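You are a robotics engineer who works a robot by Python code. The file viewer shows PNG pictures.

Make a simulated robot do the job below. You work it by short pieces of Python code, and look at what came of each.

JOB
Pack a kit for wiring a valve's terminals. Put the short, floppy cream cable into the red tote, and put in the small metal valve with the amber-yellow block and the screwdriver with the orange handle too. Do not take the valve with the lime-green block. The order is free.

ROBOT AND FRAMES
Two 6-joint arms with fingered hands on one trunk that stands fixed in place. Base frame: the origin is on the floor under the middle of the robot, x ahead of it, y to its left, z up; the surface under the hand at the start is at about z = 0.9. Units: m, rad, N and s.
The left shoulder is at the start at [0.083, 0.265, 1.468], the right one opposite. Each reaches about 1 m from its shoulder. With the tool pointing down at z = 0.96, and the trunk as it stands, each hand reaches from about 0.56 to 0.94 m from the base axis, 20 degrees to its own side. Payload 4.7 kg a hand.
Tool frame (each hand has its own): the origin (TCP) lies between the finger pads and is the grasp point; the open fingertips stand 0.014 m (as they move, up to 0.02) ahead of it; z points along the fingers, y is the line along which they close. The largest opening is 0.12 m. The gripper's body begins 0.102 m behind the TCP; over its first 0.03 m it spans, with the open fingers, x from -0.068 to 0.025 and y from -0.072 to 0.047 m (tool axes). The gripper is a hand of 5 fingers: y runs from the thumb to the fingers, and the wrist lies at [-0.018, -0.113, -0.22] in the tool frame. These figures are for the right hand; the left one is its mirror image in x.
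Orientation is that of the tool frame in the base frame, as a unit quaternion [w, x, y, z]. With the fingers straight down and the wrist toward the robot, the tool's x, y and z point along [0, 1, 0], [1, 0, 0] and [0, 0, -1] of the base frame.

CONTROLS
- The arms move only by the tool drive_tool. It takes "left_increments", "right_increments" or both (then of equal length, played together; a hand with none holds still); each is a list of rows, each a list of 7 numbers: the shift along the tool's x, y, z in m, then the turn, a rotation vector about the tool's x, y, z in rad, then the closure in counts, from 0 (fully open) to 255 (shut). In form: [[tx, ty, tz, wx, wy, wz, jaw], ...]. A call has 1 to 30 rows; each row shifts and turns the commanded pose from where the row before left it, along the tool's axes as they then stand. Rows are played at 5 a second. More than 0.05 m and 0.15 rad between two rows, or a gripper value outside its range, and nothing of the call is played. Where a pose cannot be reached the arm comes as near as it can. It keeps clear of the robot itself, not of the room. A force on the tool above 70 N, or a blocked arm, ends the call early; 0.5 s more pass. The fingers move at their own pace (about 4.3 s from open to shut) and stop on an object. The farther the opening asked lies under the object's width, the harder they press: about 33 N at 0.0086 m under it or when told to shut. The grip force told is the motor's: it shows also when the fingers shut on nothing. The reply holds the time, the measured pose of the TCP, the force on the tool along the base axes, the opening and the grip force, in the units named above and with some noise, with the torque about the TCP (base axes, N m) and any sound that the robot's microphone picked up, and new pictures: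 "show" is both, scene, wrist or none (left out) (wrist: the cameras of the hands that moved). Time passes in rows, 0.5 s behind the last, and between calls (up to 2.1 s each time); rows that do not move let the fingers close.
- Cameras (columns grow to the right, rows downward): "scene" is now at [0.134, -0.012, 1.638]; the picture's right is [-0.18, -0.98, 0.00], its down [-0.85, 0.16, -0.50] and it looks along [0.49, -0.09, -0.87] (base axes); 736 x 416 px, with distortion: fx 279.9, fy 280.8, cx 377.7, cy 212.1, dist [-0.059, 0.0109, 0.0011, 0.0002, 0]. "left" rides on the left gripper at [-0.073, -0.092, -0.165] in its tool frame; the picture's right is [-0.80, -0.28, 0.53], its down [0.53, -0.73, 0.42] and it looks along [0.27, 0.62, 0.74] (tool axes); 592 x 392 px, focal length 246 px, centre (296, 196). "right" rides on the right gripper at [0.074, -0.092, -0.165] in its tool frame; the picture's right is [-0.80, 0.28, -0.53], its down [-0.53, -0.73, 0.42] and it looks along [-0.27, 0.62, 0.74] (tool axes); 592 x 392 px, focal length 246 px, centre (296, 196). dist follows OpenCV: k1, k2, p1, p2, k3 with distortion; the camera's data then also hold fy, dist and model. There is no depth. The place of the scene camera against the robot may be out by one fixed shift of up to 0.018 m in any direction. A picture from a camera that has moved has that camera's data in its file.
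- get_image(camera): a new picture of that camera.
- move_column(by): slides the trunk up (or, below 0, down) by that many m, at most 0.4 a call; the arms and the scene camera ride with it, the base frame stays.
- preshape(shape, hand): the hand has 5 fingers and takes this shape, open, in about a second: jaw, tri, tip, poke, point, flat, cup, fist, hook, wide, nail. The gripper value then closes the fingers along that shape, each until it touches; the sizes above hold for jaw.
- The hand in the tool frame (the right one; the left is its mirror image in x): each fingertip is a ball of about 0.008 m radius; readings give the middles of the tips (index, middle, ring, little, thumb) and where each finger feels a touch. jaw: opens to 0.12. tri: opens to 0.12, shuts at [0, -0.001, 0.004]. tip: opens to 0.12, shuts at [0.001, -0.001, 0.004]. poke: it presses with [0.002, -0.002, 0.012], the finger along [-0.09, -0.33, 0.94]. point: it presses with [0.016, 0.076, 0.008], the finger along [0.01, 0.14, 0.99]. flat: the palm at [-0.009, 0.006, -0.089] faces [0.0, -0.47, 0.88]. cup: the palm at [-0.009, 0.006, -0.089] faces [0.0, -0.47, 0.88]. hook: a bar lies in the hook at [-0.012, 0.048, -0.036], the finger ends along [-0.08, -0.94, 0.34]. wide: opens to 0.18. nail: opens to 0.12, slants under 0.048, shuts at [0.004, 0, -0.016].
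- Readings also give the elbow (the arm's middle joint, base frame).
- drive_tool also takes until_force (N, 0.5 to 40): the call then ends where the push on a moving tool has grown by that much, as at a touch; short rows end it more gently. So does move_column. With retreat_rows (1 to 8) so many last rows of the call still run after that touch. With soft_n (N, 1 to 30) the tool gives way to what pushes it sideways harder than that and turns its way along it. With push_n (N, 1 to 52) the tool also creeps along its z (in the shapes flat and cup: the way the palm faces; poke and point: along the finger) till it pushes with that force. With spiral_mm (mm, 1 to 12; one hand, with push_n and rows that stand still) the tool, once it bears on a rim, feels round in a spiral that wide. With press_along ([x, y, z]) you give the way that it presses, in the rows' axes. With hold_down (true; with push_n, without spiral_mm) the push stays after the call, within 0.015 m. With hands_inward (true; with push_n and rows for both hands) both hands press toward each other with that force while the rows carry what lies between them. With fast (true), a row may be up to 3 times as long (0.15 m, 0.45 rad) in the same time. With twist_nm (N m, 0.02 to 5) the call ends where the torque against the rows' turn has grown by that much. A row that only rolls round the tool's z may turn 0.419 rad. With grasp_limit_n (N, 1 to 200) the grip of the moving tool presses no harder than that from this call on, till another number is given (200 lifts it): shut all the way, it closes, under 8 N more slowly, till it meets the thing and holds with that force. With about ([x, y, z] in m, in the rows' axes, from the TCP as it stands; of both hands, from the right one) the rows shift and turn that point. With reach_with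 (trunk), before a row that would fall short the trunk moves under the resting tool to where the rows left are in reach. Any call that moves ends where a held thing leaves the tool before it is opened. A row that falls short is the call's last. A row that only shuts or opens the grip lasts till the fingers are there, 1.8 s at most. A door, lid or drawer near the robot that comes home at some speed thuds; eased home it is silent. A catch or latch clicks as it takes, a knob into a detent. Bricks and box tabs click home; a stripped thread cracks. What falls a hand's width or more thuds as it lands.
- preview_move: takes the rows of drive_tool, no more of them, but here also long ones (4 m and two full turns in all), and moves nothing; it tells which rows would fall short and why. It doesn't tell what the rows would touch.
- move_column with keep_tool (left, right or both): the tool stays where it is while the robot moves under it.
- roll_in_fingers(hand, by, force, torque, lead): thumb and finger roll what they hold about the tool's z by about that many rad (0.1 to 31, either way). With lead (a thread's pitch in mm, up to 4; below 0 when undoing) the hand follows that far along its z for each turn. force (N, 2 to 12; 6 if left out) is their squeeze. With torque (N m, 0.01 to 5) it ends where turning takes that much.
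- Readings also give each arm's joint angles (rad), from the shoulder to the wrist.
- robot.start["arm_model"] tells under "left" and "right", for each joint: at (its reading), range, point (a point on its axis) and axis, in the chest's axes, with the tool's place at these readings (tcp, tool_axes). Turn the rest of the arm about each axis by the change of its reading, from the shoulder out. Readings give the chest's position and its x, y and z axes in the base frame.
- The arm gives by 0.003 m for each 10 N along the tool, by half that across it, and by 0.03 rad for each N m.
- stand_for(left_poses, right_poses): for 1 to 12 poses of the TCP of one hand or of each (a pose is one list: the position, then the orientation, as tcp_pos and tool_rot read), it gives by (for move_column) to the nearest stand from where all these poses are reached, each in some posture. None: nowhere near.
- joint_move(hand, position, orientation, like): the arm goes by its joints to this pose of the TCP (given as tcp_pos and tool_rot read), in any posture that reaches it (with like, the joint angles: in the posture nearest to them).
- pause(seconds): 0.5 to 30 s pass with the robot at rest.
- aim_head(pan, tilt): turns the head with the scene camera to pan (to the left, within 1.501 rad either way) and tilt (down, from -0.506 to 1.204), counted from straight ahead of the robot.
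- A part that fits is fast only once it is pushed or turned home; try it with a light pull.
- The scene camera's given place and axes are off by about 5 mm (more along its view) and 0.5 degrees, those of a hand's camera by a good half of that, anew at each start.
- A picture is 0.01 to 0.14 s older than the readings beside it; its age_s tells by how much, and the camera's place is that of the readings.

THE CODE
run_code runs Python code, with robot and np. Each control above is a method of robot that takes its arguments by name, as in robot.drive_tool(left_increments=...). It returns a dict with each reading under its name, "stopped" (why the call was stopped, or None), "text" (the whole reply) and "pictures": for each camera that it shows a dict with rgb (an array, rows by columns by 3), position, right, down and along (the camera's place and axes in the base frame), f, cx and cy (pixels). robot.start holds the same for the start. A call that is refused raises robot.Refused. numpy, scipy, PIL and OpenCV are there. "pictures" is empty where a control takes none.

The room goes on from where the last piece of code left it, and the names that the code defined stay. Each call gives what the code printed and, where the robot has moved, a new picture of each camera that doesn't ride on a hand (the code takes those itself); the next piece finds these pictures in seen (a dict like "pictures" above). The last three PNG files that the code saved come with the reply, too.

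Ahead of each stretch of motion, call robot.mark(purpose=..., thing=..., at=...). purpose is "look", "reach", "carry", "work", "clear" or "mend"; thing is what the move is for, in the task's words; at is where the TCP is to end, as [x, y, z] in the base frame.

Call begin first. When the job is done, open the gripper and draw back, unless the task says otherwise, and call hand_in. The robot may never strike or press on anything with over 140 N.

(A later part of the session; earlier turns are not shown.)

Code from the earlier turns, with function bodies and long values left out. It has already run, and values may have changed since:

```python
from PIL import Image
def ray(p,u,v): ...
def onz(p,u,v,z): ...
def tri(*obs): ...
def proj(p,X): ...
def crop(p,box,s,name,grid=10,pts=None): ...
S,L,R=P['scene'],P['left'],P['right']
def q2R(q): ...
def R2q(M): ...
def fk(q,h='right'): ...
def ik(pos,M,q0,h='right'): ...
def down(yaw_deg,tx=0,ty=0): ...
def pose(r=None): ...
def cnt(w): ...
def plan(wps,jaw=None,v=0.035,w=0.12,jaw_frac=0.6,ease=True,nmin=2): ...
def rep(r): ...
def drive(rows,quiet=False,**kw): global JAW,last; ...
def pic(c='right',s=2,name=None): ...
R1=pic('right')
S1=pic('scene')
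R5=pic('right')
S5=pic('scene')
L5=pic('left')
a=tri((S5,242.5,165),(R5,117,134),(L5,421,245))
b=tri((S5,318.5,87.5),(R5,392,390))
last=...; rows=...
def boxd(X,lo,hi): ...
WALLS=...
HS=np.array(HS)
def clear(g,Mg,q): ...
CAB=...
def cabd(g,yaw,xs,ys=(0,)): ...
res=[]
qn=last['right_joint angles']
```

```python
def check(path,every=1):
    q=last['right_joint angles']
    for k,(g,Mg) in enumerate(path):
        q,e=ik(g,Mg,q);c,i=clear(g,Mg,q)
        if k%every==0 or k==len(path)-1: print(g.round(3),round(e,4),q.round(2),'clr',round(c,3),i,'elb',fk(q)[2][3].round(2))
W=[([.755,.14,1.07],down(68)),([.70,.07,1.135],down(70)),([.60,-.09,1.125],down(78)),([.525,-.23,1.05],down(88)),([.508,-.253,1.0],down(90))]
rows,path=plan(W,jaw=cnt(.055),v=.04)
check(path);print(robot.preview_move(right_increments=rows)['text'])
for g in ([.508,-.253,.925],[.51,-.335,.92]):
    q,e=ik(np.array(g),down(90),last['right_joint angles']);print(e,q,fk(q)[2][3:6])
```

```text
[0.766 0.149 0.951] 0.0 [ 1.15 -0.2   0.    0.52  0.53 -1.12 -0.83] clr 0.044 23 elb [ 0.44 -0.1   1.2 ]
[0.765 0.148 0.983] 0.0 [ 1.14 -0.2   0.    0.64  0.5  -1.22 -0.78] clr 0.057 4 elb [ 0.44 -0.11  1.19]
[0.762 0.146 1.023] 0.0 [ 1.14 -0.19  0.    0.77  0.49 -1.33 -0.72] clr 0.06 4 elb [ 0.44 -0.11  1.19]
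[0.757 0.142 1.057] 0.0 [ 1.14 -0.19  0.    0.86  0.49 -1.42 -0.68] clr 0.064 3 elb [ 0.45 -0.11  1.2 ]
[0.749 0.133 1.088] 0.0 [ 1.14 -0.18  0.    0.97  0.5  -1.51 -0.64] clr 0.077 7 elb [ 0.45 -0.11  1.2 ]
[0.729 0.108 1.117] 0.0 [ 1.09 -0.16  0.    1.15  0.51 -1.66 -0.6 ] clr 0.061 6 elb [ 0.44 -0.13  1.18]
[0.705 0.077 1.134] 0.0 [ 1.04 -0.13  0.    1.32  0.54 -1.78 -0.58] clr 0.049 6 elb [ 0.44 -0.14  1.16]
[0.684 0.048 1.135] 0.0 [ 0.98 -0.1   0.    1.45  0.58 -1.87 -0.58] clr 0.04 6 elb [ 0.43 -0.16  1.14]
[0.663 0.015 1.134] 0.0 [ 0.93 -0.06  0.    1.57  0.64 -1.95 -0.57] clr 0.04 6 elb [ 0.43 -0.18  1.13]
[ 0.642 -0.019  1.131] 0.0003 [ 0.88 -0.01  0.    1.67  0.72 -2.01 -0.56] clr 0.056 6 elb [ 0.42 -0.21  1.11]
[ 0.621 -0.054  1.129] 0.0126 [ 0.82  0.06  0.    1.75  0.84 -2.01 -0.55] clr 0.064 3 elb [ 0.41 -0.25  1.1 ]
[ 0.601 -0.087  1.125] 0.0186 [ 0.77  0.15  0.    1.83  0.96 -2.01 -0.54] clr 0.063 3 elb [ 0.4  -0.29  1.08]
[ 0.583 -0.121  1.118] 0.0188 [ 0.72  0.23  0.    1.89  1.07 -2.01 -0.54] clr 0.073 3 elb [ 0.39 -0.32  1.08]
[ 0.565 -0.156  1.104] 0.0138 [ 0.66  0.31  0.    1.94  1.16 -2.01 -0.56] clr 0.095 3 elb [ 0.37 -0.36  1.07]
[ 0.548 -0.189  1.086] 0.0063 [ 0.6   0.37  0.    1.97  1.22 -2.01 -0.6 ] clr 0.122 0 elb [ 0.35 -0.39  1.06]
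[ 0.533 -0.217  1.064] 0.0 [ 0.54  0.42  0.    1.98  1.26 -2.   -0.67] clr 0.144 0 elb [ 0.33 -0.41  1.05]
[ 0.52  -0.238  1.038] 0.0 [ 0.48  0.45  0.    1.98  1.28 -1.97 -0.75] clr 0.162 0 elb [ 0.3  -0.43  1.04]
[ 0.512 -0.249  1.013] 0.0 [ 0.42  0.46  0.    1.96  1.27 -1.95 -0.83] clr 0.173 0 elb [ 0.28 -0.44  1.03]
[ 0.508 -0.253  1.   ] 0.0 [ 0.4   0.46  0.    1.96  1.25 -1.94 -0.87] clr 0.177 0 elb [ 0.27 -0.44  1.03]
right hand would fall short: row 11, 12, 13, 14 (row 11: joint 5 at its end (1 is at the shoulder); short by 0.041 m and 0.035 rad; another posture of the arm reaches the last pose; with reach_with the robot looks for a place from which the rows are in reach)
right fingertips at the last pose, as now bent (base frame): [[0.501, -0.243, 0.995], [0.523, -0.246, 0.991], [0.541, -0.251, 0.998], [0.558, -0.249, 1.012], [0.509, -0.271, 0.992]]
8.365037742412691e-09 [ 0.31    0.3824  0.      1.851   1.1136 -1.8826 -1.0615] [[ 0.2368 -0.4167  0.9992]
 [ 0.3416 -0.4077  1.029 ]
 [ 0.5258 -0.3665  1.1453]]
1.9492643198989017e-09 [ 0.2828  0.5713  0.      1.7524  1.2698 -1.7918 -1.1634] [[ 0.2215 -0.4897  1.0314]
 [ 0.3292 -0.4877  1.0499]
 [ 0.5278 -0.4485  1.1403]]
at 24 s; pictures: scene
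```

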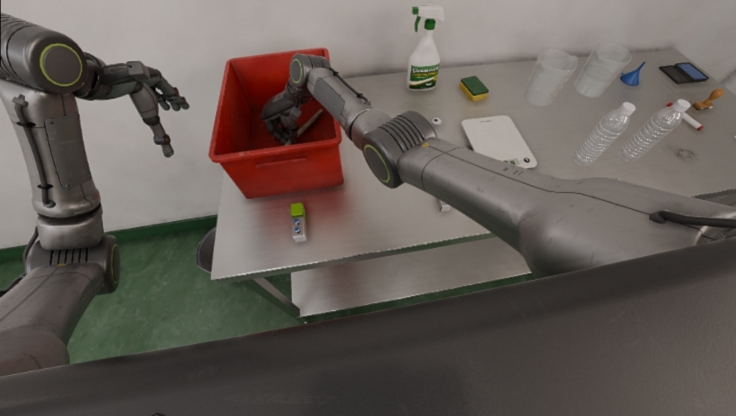

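```python
W=[([.755,.14,1.07],down(68)),([.70,.07,1.135],down(70,0,-7)),([.60,-.09,1.125],down(78,-3,-14)),([.525,-.23,1.05],down(88,0,-6)),([.508,-.253,1.0],down(90))]
rows,path=plan(W,jaw=cnt(.055),v=.04)
t=robot.preview_move(right_increments=rows)['text'];print(t)
if t.startswith('every row'):
    robot.mark(purpose='clear',thing='short, floppy cream cable',at=[.755,.14,1.07])
    JAW=round(cnt(.04))
    rows,path=plan(W,jaw=cnt(.055),v=.04)
    drive([[0,0,0,0,0,0,JAW]],quiet=True)
    robot.mark(purpose='reach',thing='small metal valve with the amber-yellow block',at=[.508,-.253,.926])
    drive(rows)
    R7=pic('right');S7=pic('scene');L7=pic('left')
```

```text
every row is in reach
right fingertips at the last pose, as now bent (base frame): [[0.501, -0.243, 0.994], [0.523, -0.246, 0.99], [0.541, -0.251, 0.997], [0.558, -0.249, 1.012], [0.509, -0.271, 0.992]]
time_s: 31.0
right_tcp_pos: [0.5049, -0.2511, 0.9991]
right_tool_rot: [0.001, -0.002, 1.0, 0.003]
right_force: [-0.5, -0.4, -0.6]
right_moment: [-0.04, -0.01, 0.0]
right_width: 0.0533
right_gripper_force: 0.1
right_shape: jaw
right_fingertips: [[0.007, 0.0363, 0.005], [-0.0146, 0.0348, 0.005], [-0.0332, 0.0365, 0.0007], [-0.0508, 0.0393, -0.0154], [-0.0001, -0.0377, 0.003]]
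right_joint angles: [0.386, 0.464, 0.0, 1.983, 1.267, -1.936, -0.855]
right_elbow: [0.2676, -0.4462, 1.0246]
right joints allow a turn about the tool's z of: [1.92, 0.0]
chest position: [0.0062, -0.0001, 1.3639]
at 31 s; pictures: scene, right.png, scene.png, left.png
```

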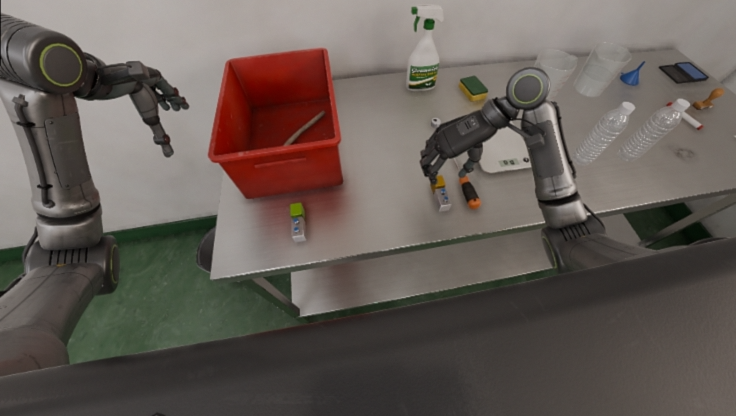

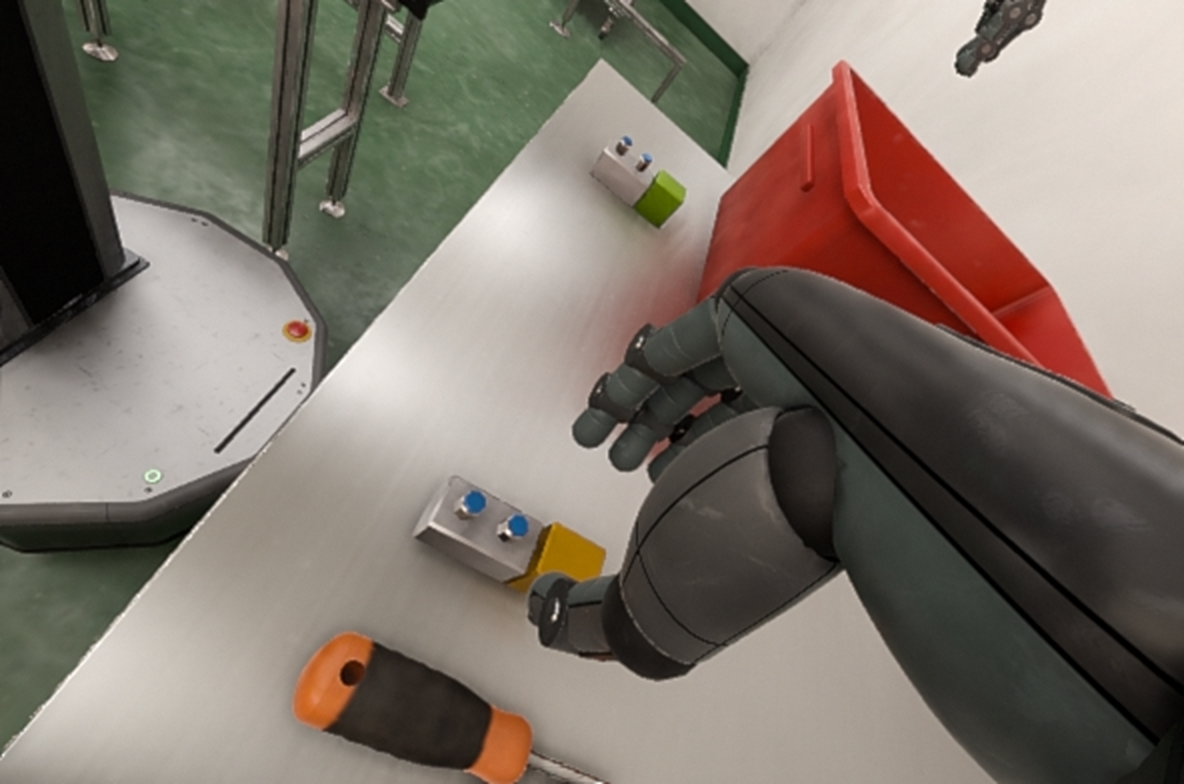

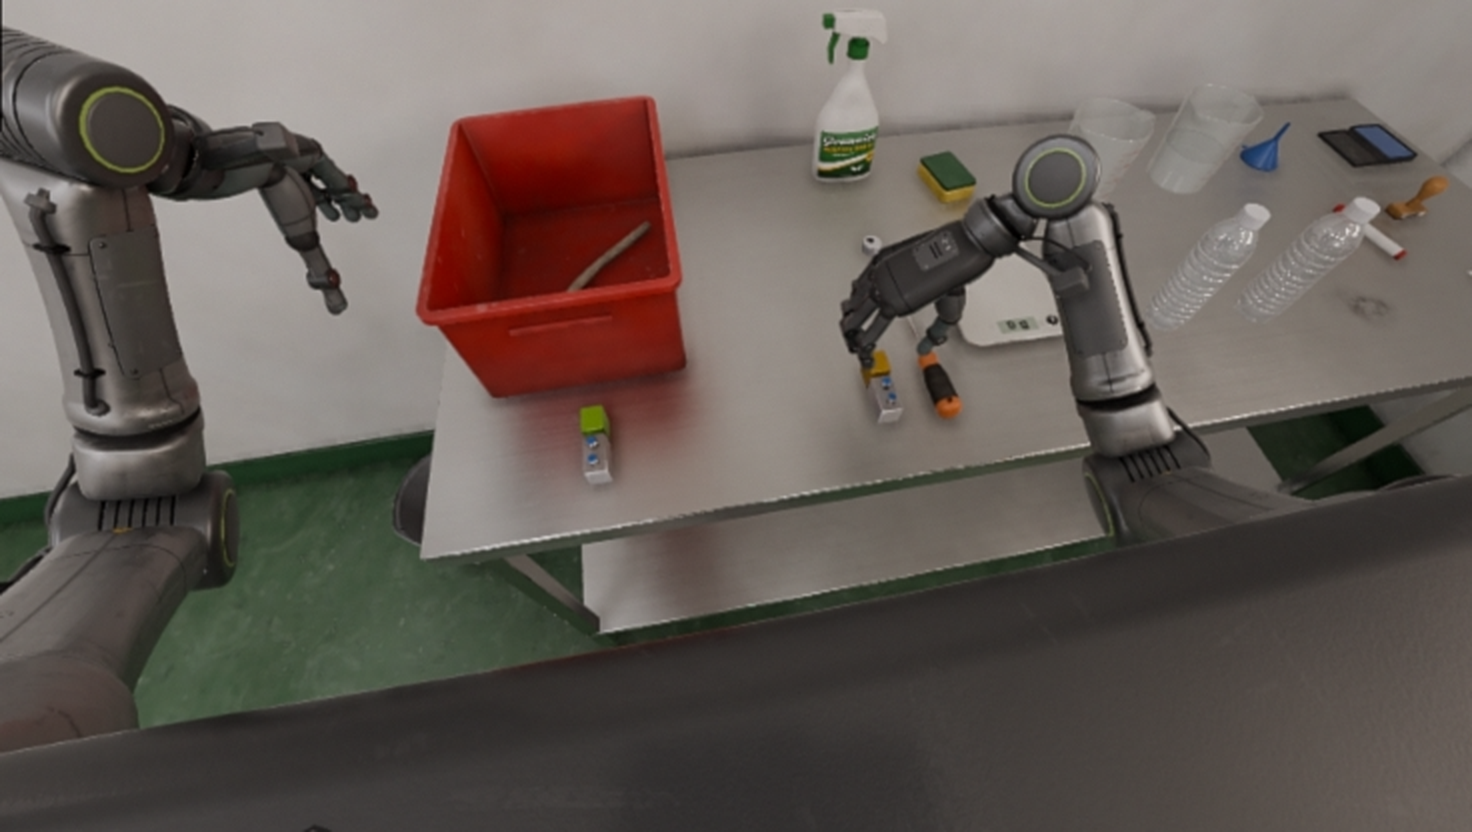

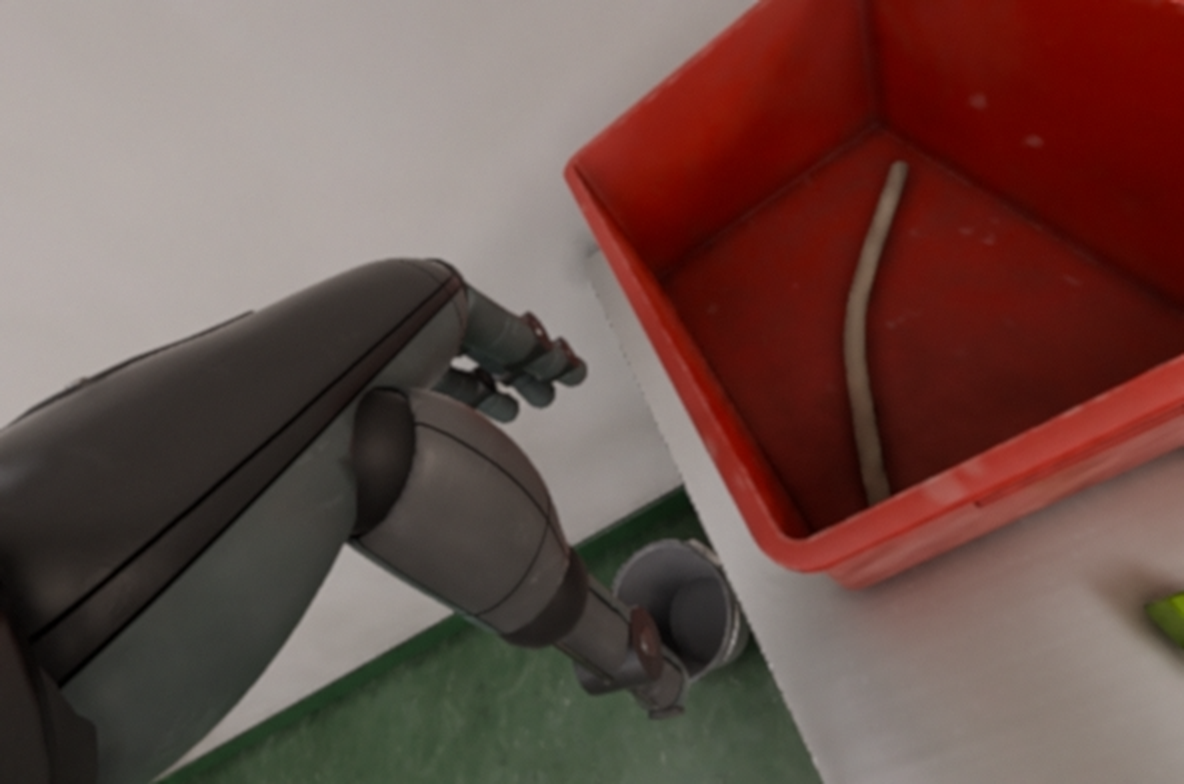

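```python
CP=np.array(last['chest position'])
print('p1',tri((S1,438.7,216.7),(R7,237.3,250)),'p2',tri((S1,436.2,209.7),(R7,258.5,262)))
print([onz(R7,*uv,.945).round(4) for uv in [(237.3,250),(258.5,262)]])
print('block',[onz(R7,*uv,.9406).round(4) for uv in [(277,261),(302,274)]],'body',[onz(R7,*uv,.931).round(4) for uv in [(227,238),(213,263)]],'bottom',[onz(R7,*uv,.90).round(4) for uv in [(207,269),(252,291)]])
print('sd hole',tri((S5,464.4,218),(R7,175.5,336)),'sd neck',tri((S7,463,176.5),(R7,265,379)))
print('sd',[onz(R7,*uv,.916).round(4) for uv in [(150,334),(175,345),(210,357),(243,369),(262,378),(302,392)]])
print('sd S',[onz(S7,*uv,.916).round(4) for uv in [(475.5,208),(469,190),(463,176.5),(454.5,158)]])
cc=np.array([onz(L7,*uv,.912) for uv in [(450,82),(443,105),(434,135),(428,160),(428,185),(433,215),(439,248)]]);print(cc)
print([onz(S7,*uv,.912).round(3) for uv in [(324,112.5),(305,127),(287,144)]])
crop(S7,(420,140,490,220),10,'a.png');crop(R7,(135,225,325,392),6,'b.png')
```

```text
p1 (array([ 0.4772, -0.2528,  0.9468]), [0.0007, 0.0007]) p2 (array([ 0.501 , -0.2527,  0.9457]), [0.0008, 0.0008])
[array([ 0.4768, -0.2524,  0.945 ]), array([ 0.5004, -0.2527,  0.945 ])]
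block [array([ 0.5197, -0.2405,  0.9406]), array([ 0.5515, -0.2394,  0.9406])] body [array([ 0.465 , -0.2408,  0.931 ]), array([ 0.4647, -0.2686,  0.931 ])] bottom [array([ 0.4664, -0.2666,  0.9   ]), array([ 0.5202, -0.2659,  0.9   ])]
sd hole (array([ 0.4668, -0.3296,  0.9329]), [0.001, 0.001]) sd neck (array([ 0.5555, -0.3339,  0.916 ]), [0.0017, 0.0017])
sd [array([ 0.45  , -0.3341,  0.916 ]), array([ 0.4714, -0.3347,  0.916 ]), array([ 0.5021, -0.3335,  0.916 ]), array([ 0.534 , -0.3326,  0.916 ]), array([ 0.5543, -0.3335,  0.916 ]), array([ 0.5989, -0.3321,  0.916 ])]
sd S [array([ 0.4503, -0.3324,  0.916 ]), array([ 0.5073, -0.3349,  0.916 ]), array([ 0.5536, -0.334 ,  0.916 ]), array([ 0.6219, -0.3319,  0.916 ])]
[[0.9003 0.0292 0.912 ]
 [0.863  0.0681 0.912 ]
 [0.8172 0.1156 0.912 ]
 [0.78   0.1509 0.912 ]
 [0.7396 0.1771 0.912 ]
 [0.6919 0.1999 0.912 ]
 [0.6452 0.2216 0.912 ]]
[array([0.889, 0.026, 0.912]), array([0.833, 0.091, 0.912]), array([0.77 , 0.148, 0.912])]
at 31 s; pictures: a.png, b.png
```

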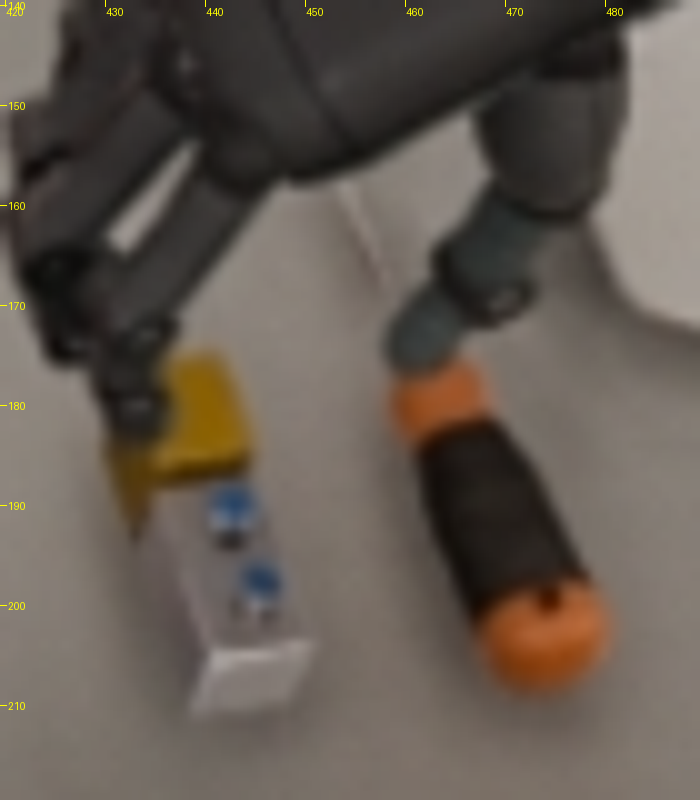

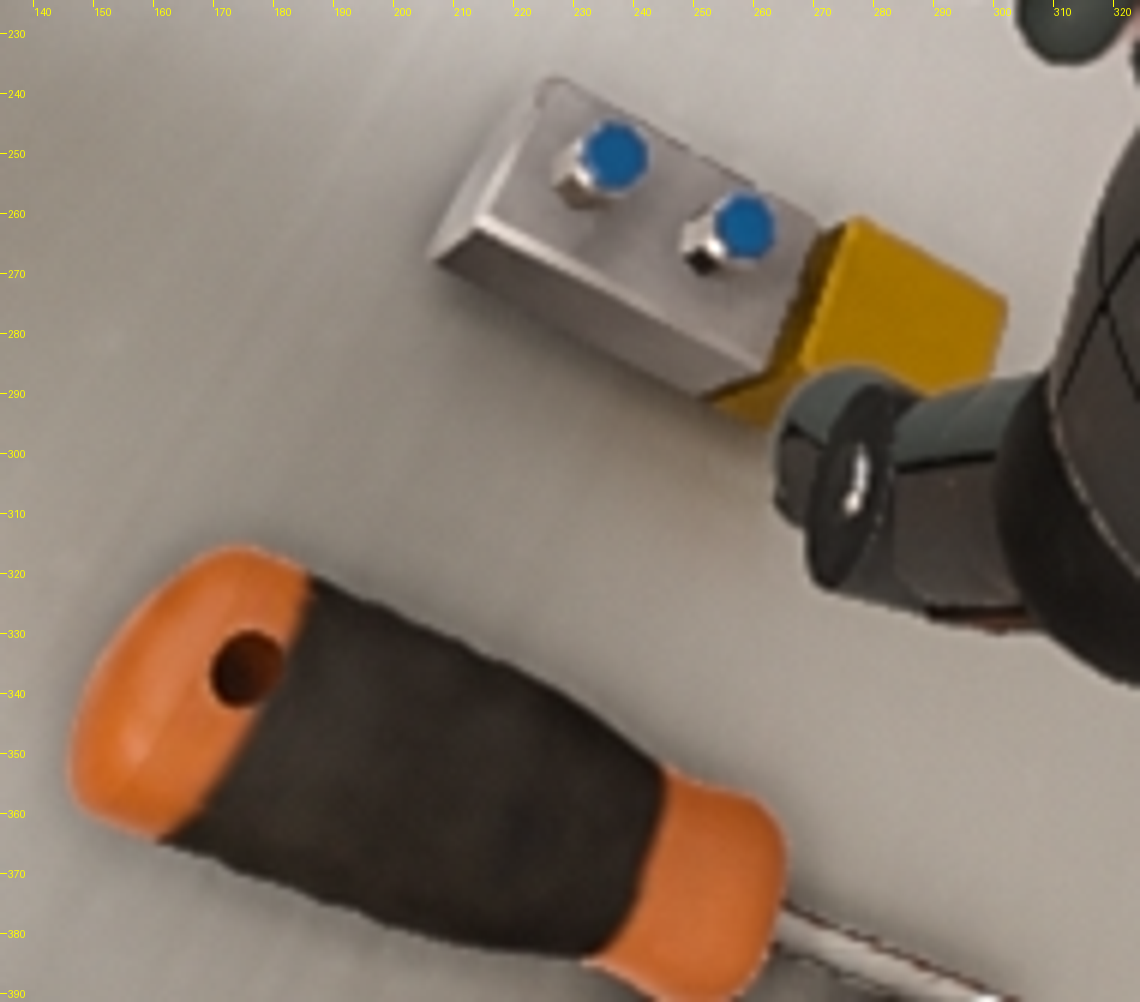

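```python
c0=np.array([(0.897,0.027),(0.86,0.066),(0.813,0.113),(0.776,0.149),(0.736,0.175),(0.69,0.198),(0.642,0.22),(0.615,0.232)])
CAB=np.concatenate([np.linspace(c0[i],c0[i+1],8) for i in range(len(c0)-1)])
qn=[1.114,-0.208,0,0.56,0.51,-1.119,-0.834]
def hclear(g,Mg):
    X=g+HS[:,:3]@Mg.T; return (np.min([boxd(X,*w) for w in WALLS],0)-HS[:,3]).min()
def segp(g,yaw,xs): return np.array([g[:2]+(down(yaw)@[x,0,0])[:2] for x in xs])
import time;t0=time.time()
V=[];D=[]
for yaw in (35,45,55,65,75):
  for x in np.arange(.67,.83,.0125):
    for y in np.arange(.06,.22,.01):
      g=np.array([x,y,.928]);cd=cabd(g,yaw,np.linspace(-.047,.04,6))
      if .03<cd<.07:
        for tx in (0,8):
          for ty in (0,10):
            Mg=down(yaw,tx,ty)
            if hclear(g,Mg)<.012: continue
            q,e=ik(g,Mg,qn)
            if e<.001 and q[3]>.2: c,i=clear(g,Mg,q);V.append((round(c,3),i,yaw,tx,ty,round(x,3),round(y,3),round(cd,3),round(q[3],2)))
      g=np.array([x,y,.924]);cd=cabd(g,yaw,np.linspace(-.05,.05,6));tip=segp(g,yaw,[-.148])[0]
      if .038<cd<.1 and cabd(g,yaw,np.linspace(-.148,-.05,8))>.012 and tip[1]>.015 and tip[0]<.945:
        for tx in (0,8,15):
            Mg=down(yaw,tx,0)
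            if hclear(g,Mg)<.012: continue
            q,e=ik(g,Mg,qn)
            if e<.001 and q[3]>.2: c,i=clear(g,Mg,q);D.append((round(c,3),i,yaw,tx,0,round(x,3),round(y,3),round(cd,3),round(q[3],2)))
V.sort(reverse=True);D.sort(reverse=True);print(time.time()-t0,len(V),len(D))
pairs=[]
for v in V[:150]:
    a=segp(np.array(v[5:7]),v[2],np.linspace(-.04,.033,6))
    for d in D[:100]:
        b=segp(np.array(d[5:7]),d[2],np.linspace(-.05,.04,6));dd=np.linalg.norm(a[:,None]-b[None],axis=2).min()
        if dd>.045: pairs.append((min(v[0],d[0]),round(v[0]+d[0],3),round(dd,3),v,d))
pairs.sort(reverse=True);sn=set()
for p_ in pairs:
    if p_[3] in sn: continue
    sn.add(p_[3]);print(*p_[:3],'| V',*p_[3],'| D',*p_[4])
    if len(sn)>14:break
```

```text
6.862599849700928 174 41
0.022 0.06 0.055 | V 0.038 15 75 8 10 0.707 0.14 0.03 0.28 | D 0.022 7 75 15 0 0.72 0.08 0.064 0.72
0.022 0.056 0.052 | V 0.034 20 65 8 10 0.72 0.14 0.03 0.44 | D 0.022 7 75 15 0 0.72 0.08 0.064 0.72
0.022 0.051 0.052 | V 0.029 15 75 8 10 0.695 0.14 0.037 0.52 | D 0.022 7 75 15 0 0.72 0.08 0.064 0.72
0.022 0.05 0.058 | V 0.028 24 65 8 10 0.707 0.15 0.03 0.54 | D 0.022 7 75 15 0 0.72 0.08 0.064 0.72
0.022 0.046 0.048 | V 0.024 23 65 8 10 0.707 0.14 0.038 0.6 | D 0.022 7 75 15 0 0.72 0.08 0.064 0.72
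0.022 0.044 0.058 | V 0.022 15 75 8 10 0.682 0.15 0.036 0.61 | D 0.022 7 75 15 0 0.72 0.08 0.064 0.72
0.021 0.05 0.045 | V 0.029 13 65 8 10 0.72 0.13 0.037 0.51 | D 0.021 12 65 15 0 0.72 0.08 0.072 0.79
0.02 0.042 0.048 | V 0.02 24 75 8 10 0.682 0.14 0.044 0.66 | D 0.022 7 75 15 0 0.72 0.08 0.064 0.72
0.02 0.042 0.045 | V 0.02 24 55 8 10 0.72 0.14 0.033 0.65 | D 0.022 7 75 15 0 0.72 0.08 0.064 0.72
0.018 0.04 0.064 | V 0.018 15 75 8 10 0.67 0.16 0.034 0.68 | D 0.022 7 75 15 0 0.72 0.08 0.064 0.72
0.018 0.04 0.054 | V 0.018 24 65 8 10 0.695 0.15 0.037 0.67 | D 0.022 7 75 15 0 0.72 0.08 0.064 0.72
0.016 0.049 0.048 | V 0.033 13 75 8 10 0.707 0.13 0.039 0.4 | D 0.016 15 75 15 0 0.707 0.08 0.073 0.81
0.016 0.042 0.045 | V 0.026 23 75 8 10 0.695 0.13 0.046 0.58 | D 0.016 15 75 15 0 0.707 0.08 0.073 0.81
0.016 0.032 0.048 | V 0.016 23 65 8 10 0.695 0.14 0.045 0.72 | D 0.016 15 75 15 0 0.707 0.08 0.073 0.81
0.015 0.037 0.061 | V 0.015 23 65 8 10 0.682 0.16 0.035 0.73 | D 0.022 7 75 15 0 0.72 0.08 0.064 0.72
at 31 s; pictures: none, as the robot has not moved
```

```python
GV=np.array([.505,-.2532,.923]);MV=down(90,2,6)
rows,path=plan([([.505,-.2532,.96],down(90,1,4)),(GV,MV)],v=.016)
t=robot.preview_move(right_increments=rows)['text'];print(t);check(path,3)
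if t.startswith('every row'):
    robot.mark(purpose='reach',thing='small metal valve with the amber-yellow block',at=GV.tolist())
    r=drive(rows)
    R8=pic('right',name='a.png')
    if not r['stopped'] and np.linalg.norm(r['right_force'])<3 and np.linalg.norm(pose()[0]-GV)<.006:
        r=drive([[0,0,0,0,0,0,255],[0,0,0,0,0,0,255]],grasp_limit_n=20)
        R9=pic('right')
```

```text
every row is in reach
right fingertips at the last pose, as now bent (base frame): [[0.5, -0.22, 0.916], [0.521, -0.221, 0.914], [0.54, -0.22, 0.916], [0.56, -0.216, 0.929], [0.508, -0.293, 0.92]]
[ 0.505 -0.252  0.994] 0.0 [ 0.39  0.44  0.    1.95  1.24 -1.95 -0.87] clr 0.176 0 elb [ 0.27 -0.44  1.02]
[ 0.505 -0.253  0.954] 0.0 [ 0.37  0.39  0.    1.86  1.16 -1.98 -0.95] clr 0.176 1 elb [ 0.26 -0.42  1.01]
[ 0.505 -0.253  0.923] 0.0 [ 0.35  0.35  0.    1.79  1.09 -1.97 -1.01] clr 0.175 1 elb [ 0.25 -0.41  1.  ]
time_s: 32.7
right_tcp_pos: [0.5074, -0.2554, 0.9218]
right_tool_rot: [-0.053, -0.001, 0.998, -0.02]
right_force: [0.2, -0.1, -0.6]
right_moment: [0.01, -0.03, 0.03]
right_width: 0.0533
right_gripper_force: 0.1
right_shape: jaw
right_fingertips: [[0.007, 0.0363, 0.005], [-0.0146, 0.0348, 0.005], [-0.0332, 0.0365, 0.0007], [-0.0508, 0.0393, -0.0154], [-0.0001, -0.0377, 0.003]]
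right_joint angles: [0.349, 0.365, 0.0, 1.801, 1.101, -1.976, -1.012]
right_elbow: [0.2509, -0.4102, 1.0022]
right joints allow a turn about the tool's z of: [1.92, 0.0]
chest position: [0.0063, 0.0001, 1.3639]
time_s: 34.9
right_tcp_pos: [0.5072, -0.2555, 0.922]
right_tool_rot: [-0.053, -0.001, 0.998, -0.019]
right_force: [-0.6, 0.1, 0.2]
right_mean force: [0.06, 0.07, 0.15]
right_moment: [0.02, 0.04, -0.01]
right_width: 0.0254
right_gripper_force: 20.3
right_shape: jaw
right_fingertips: [[0.0065, 0.02, 0.0045], [-0.0129, 0.0196, 0.0031], [-0.033, 0.017, 0.0001], [-0.0511, 0.0198, -0.0147], [-0.0003, -0.0204, 0.0027]]
right_touch: [[0.0065, 0.0149, 0.0054], [-0.0112, 0.0128, 0.0026], [-0.032, 0.0114, -0.0001], -, [0.0003, -0.0143, 0.003]]
right_joint angles: [0.349, 0.365, 0.0, 1.801, 1.103, -1.976, -1.012]
right_elbow: [0.2509, -0.4102, 1.0022]
right joints allow a turn about the tool's z of: [1.92, 0.0]
chest position: [0.006, 0.0001, 1.3639]
at 35 s; pictures: scene, a.png, right.png
```

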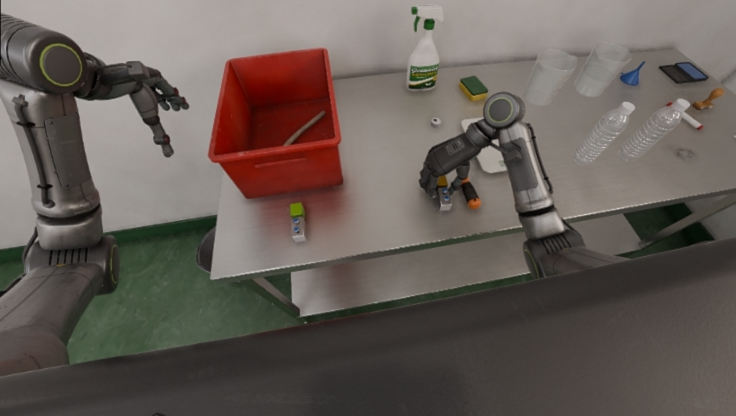

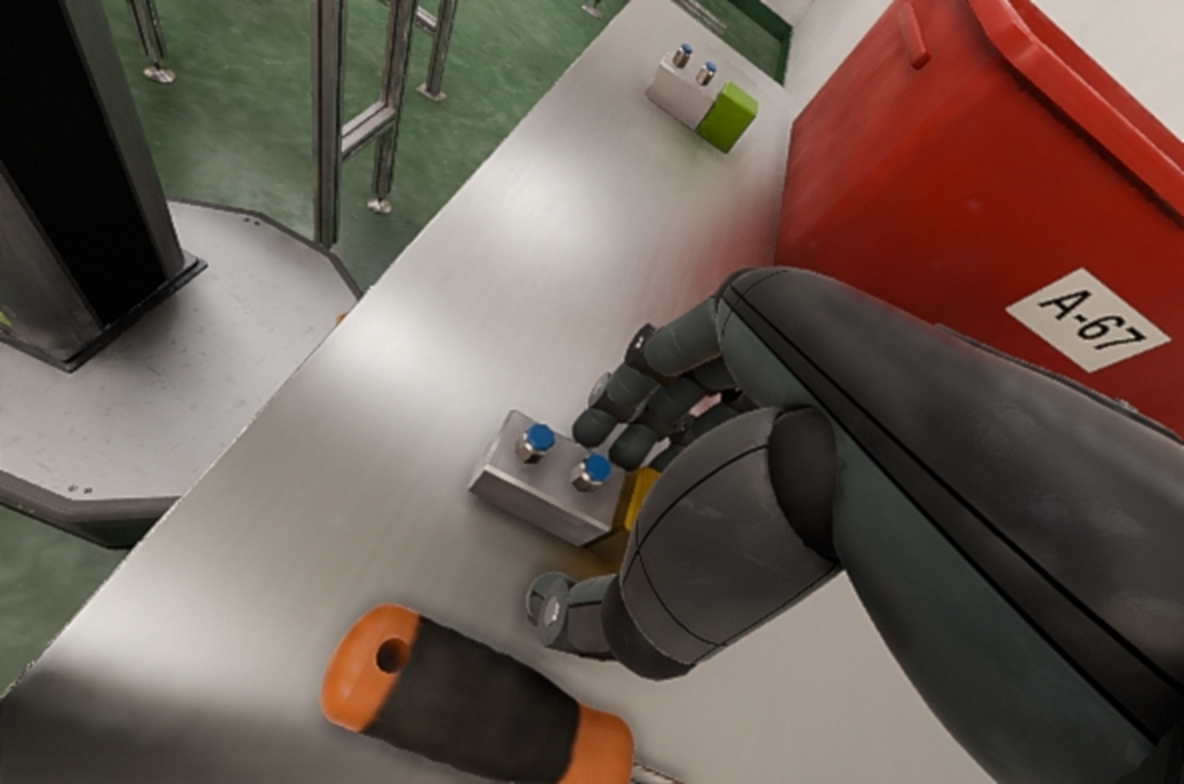

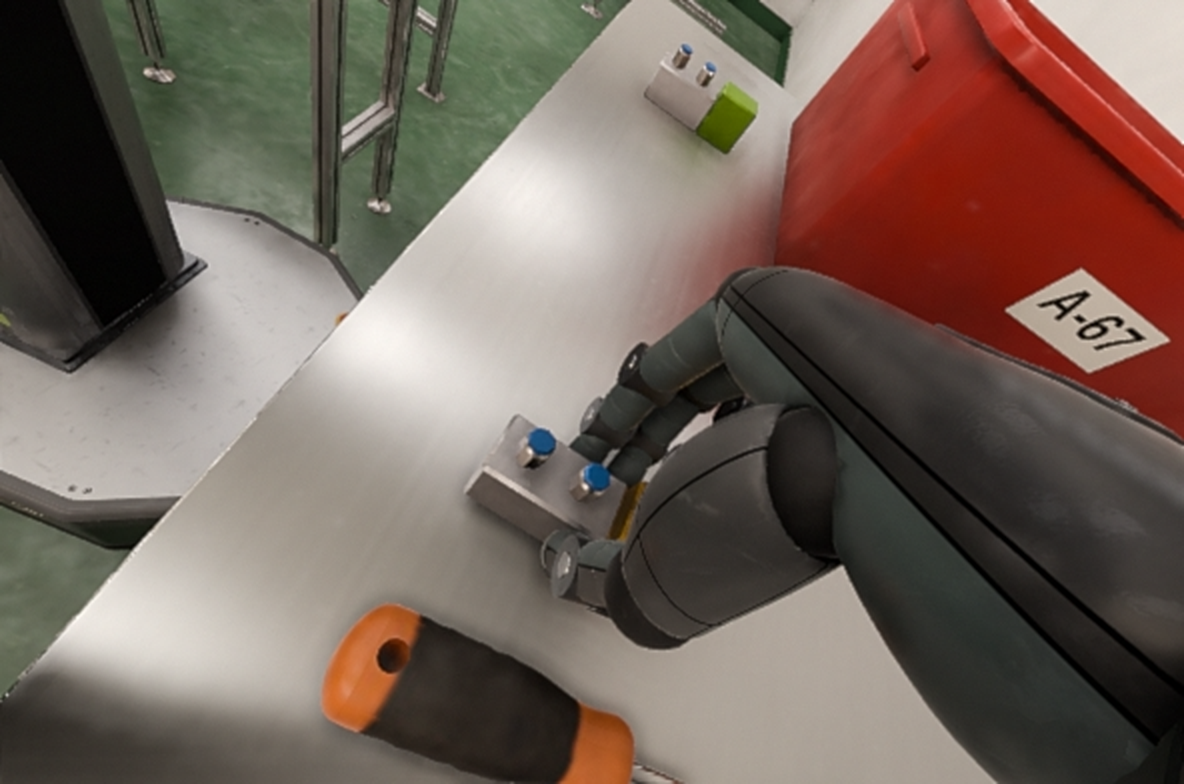

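```python
for yaw,tx,ty,x,y in [(68,6,8,.712,.14),(70,5,8,.708,.14),(70,4,7,.71,.139),(70,2,6,.71,.139),(70,5,7,.712,.138)]:
    g=np.array([x,y,.927]);Mg=down(yaw,tx,ty);q,e=ik(g,Mg,qn);print(yaw,tx,ty,round(e,4),q.round(2),clear(g,Mg,q),cabd(g,yaw-4,np.linspace(-.045,.042,6)))
GP=np.array([.71,.139,.927]);MP=down(70,5,7)
W=[([.512,-.25,1.0],down(90,0,-1)),([.535,-.215,1.07],down(87,0,-9)),([.61,-.09,1.14],down(80,-3,-15)),([.69,.07,1.15],down(72,-1,-9)),([.71,.135,1.08],down(70,3,2)),([.71,.139,1.0],MP),([.71,.139,.945],MP)]
rows,path=plan(W,v=.035);check(path,2);print(len(rows),robot.preview_move(right_increments=rows[:30])['text'])
```

```text
68 6 8 0.0 [ 1.07 -0.22  0.    0.62  0.49 -1.3  -0.74] (np.float64(0.02170065496313213), 23) 0.037022731169643774
70 5 8 0.0 [ 1.06 -0.22  0.    0.64  0.51 -1.32 -0.77] (np.float64(0.01860173137649193), 23) 0.03755677532613484
70 4 7 0.0 [ 1.03 -0.22  0.    0.68  0.5  -1.31 -0.78] (np.float64(0.015444655377322328), 23) 0.037320792695707504
70 2 6 0.0 [ 0.99 -0.23  0.    0.75  0.5  -1.32 -0.79] (np.float64(0.009469430626580934), 23) 0.037320792695707504
70 5 7 0.0 [ 1.06 -0.22  0.    0.65  0.5  -1.31 -0.78] (np.float64(0.019186208811078305), 23) 0.03711625225955503
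[ 0.507 -0.255  0.935] 0.0 [ 0.36  0.37  0.    1.82  1.12 -1.97 -0.99] clr 0.177 1 elb [ 0.26 -0.41  1.01]
[ 0.511 -0.251  0.993] 0.0 [ 0.4   0.44  0.    1.95  1.22 -1.94 -0.88] clr 0.174 1 elb [ 0.27 -0.44  1.02]
[ 0.528 -0.225  1.057] 0.0 [ 0.49  0.44  0.    2.07  1.22 -1.94 -0.75] clr 0.151 0 elb [ 0.31 -0.43  1.04]
[ 0.556 -0.182  1.099] 0.0 [ 0.6   0.34  0.    2.09  1.12 -1.98 -0.67] clr 0.12 3 elb [ 0.35 -0.38  1.05]
[ 0.59  -0.125  1.131] 0.0022 [ 0.7   0.2   0.    2.04  0.95 -2.01 -0.66] clr 0.084 3 elb [ 0.38 -0.32  1.07]
[ 0.623 -0.066  1.143] 0.0009 [ 0.78  0.04  0.    1.94  0.73 -2.01 -0.7 ] clr 0.075 3 elb [ 0.4  -0.24  1.08]
[ 0.658 -0.001  1.148] 0.0 [ 0.87 -0.08  0.    1.75  0.56 -1.95 -0.71] clr 0.058 6 elb [ 0.41 -0.18  1.11]
[0.686 0.06  1.15 ] 0.0 [ 0.97 -0.17  0.    1.55  0.44 -1.86 -0.68] clr 0.056 6 elb [ 0.42 -0.14  1.14]
[0.705 0.117 1.118] 0.0 [ 1.06 -0.21  0.    1.25  0.43 -1.72 -0.62] clr 0.069 6 elb [ 0.43 -0.11  1.17]
[0.71  0.137 1.053] 0.0 [ 1.07 -0.22  0.    1.    0.46 -1.59 -0.63] clr 0.067 3 elb [ 0.43 -0.11  1.17]
[0.71  0.139 0.982] 0.0 [ 1.06 -0.22  0.    0.8   0.48 -1.45 -0.7 ] clr 0.048 25 elb [ 0.43 -0.11  1.17]
[0.71  0.139 0.945] 0.0 [ 1.05 -0.22  0.    0.72  0.49 -1.36 -0.75] clr 0.028 24 elb [ 0.43 -0.11  1.16]
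23 every row is in reach
right fingertips at the last pose, as now bent (base frame): [[0.711, 0.159, 0.939], [0.73, 0.153, 0.939], [0.748, 0.143, 0.939], [0.767, 0.139, 0.952], [0.704, 0.12, 0.944]]
at 35 s; pictures: scene
```

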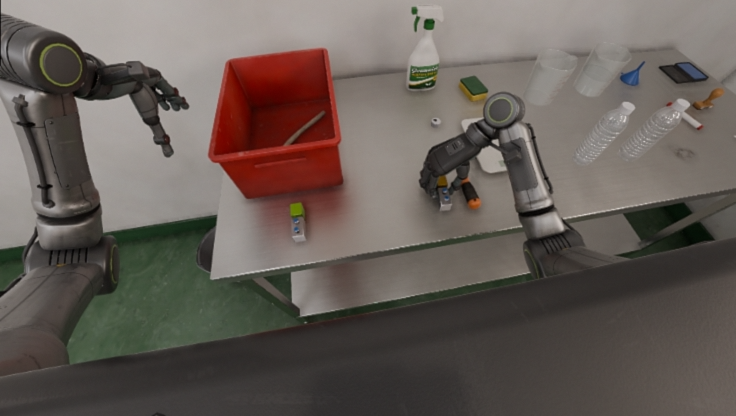

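```python
GP=np.array([.72,.137,.927]);MP=down(69,7,8)
q,e=ik(GP,MP,qn);print(e,q.round(2),clear(GP,MP,q),cabd(GP,65,np.linspace(-.045,.042,6)))
W=[([.512,-.25,1.0],down(90,0,-1)),([.535,-.215,1.07],down(87,0,-10)),([.61,-.09,1.14],down(80,-3,-16)),([.695,.07,1.15],down(72,-1,-9)),([.72,.133,1.08],down(69,3,2)),([.72,.137,1.0],MP),([.72,.137,.945],MP)]
rows,path=plan(W,v=.035);t=robot.preview_move(right_increments=rows)['text'];print(t)
if t.startswith('every row') and e<.001:
    robot.mark(purpose='carry',thing='small metal valve with the amber-yellow block',at=GP.tolist())
    drive(rows)
    R10=pic('right');L10=pic('left')
```

```text
4.5973288028850967e-10 [ 1.15 -0.21  0.    0.48  0.53 -1.25 -0.78] (np.float64(0.03116139829491238), 20) 0.03301272810587943
every row is in reach
right fingertips at the last pose, as now bent (base frame): [[0.721, 0.157, 0.938], [0.74, 0.15, 0.938], [0.758, 0.14, 0.938], [0.778, 0.136, 0.95], [0.714, 0.117, 0.944]]
time_s: 36.7
right_tcp_pos: [0.5448, -0.2, 1.0844]
right_tool_rot: [0.095, 0.037, 0.995, 0.0]
right_force: [0.5, 0.3, 0.0]
right_moment: [-0.03, 0.01, -0.06]
right_width: 0.0068
right_gripper_force: 0.0
right_shape: jaw
right_fingertips: [[0.0071, 0.0105, 0.0052], [-0.0132, 0.015, 0.0048], [-0.0331, 0.0117, 0.0005], [-0.0514, 0.0133, -0.0156], [0.0, -0.013, 0.0043]]
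right_joint angles: [0.539, 0.396, 0.0, 2.126, 1.161, -1.953, -0.686]
right_elbow: [0.3269, -0.4072, 1.0443]
right joints allow a turn about the tool's z of: [1.571, -0.175]
chest position: [0.0056, -0.0001, 1.3645]
heard: thud
stopped in row 7 (right hand): the held thing left the tool; the commanded pose is now the measured one
at 37 s; pictures: scene, right.png, left.png
```

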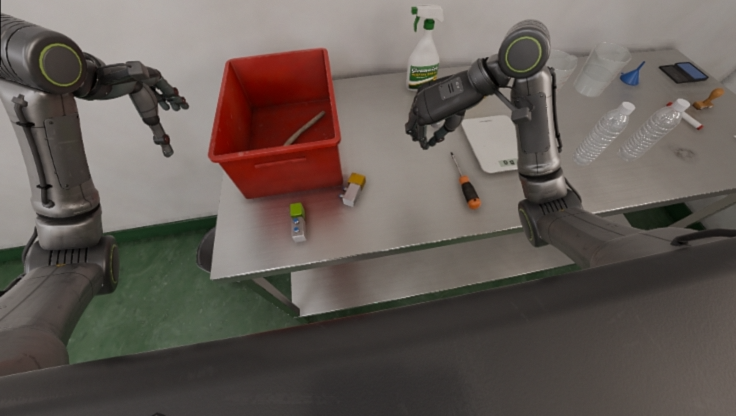

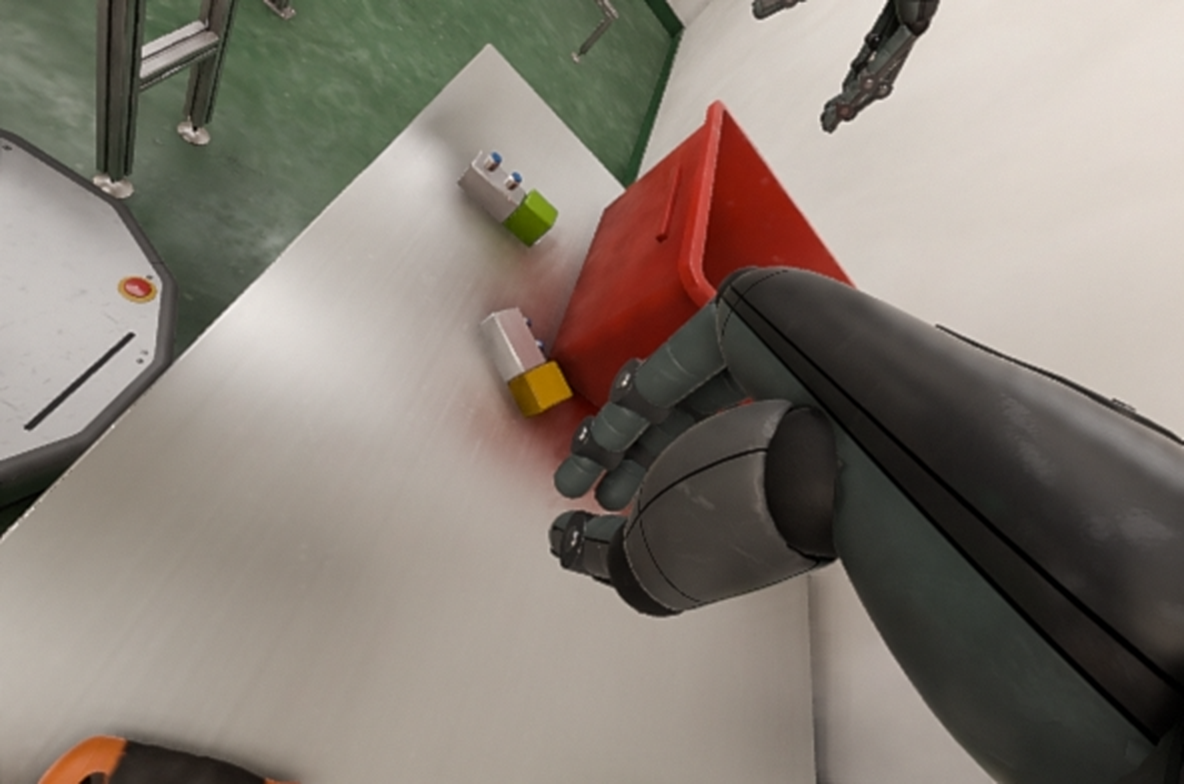

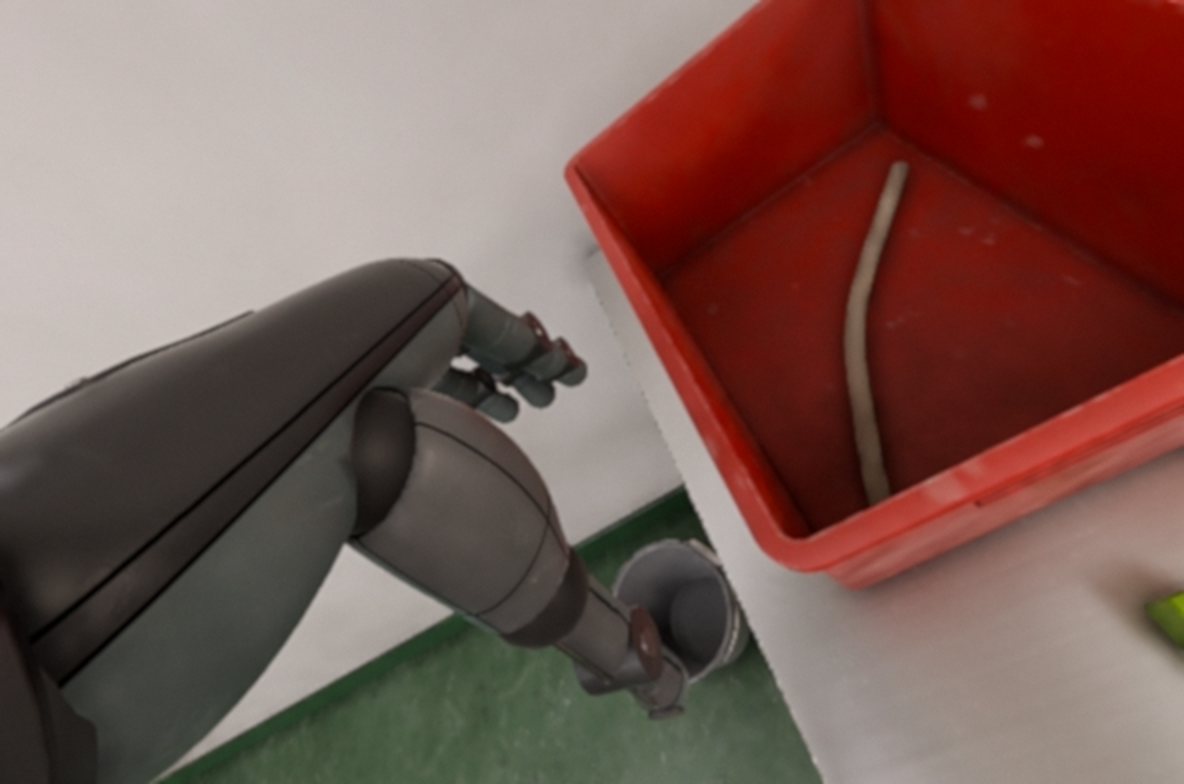

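```python
print(np.array(rows[:8]))
S10=robot.get_image(camera='scene')['pictures']['scene']
crop(S10,(320,155,385,220),14,'a.png');crop(R10,(225,135,305,225),10,'b.png')
im=Image.new('RGB',(1200,600))
for i,p_ in enumerate((R8,R9)): im.paste(Image.fromarray(p_['rgb']).crop((225,190,345,310)).resize((600,600),Image.BICUBIC),(600*i,0))
im.save('c.png')
print('tote corner',onz(S10,342.5,183,.9),onz(S7,342.5,183,.9),onz(R10,273.5,176,.9))
print(np.abs(S10['rgb'][40:250,200:335].astype(int)-S7['rgb'][40:250,200:335]).mean())
```

```text
[[  0.0012  -0.0003  -0.0122  -0.0057  -0.0184   0.0003 255.    ]
 [  0.0011   0.0003  -0.0239  -0.0113  -0.0367   0.0007 255.    ]
 [ -0.001    0.0024  -0.0326  -0.0162  -0.0525   0.001  255.    ]
 [ -0.0051   0.0068  -0.0313  -0.0036  -0.0605   0.0152 255.    ]
 [ -0.0118   0.0156  -0.0294   0.002   -0.0641   0.0213 255.    ]
 [ -0.0138   0.0186  -0.0214   0.0002  -0.0538   0.0223 255.    ]
 [ -0.0155   0.0225  -0.0169  -0.005   -0.0222   0.0254 255.    ]
 [ -0.0166   0.0269  -0.0144  -0.005   -0.0222   0.0254 255.    ]]
tote corner [ 0.6034 -0.0009  0.9   ] [ 0.6034 -0.0009  0.9   ] [0.5925 0.0158 0.9   ]
1.414262198706643
at 37 s; pictures: a.png, b.png, c.png
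```

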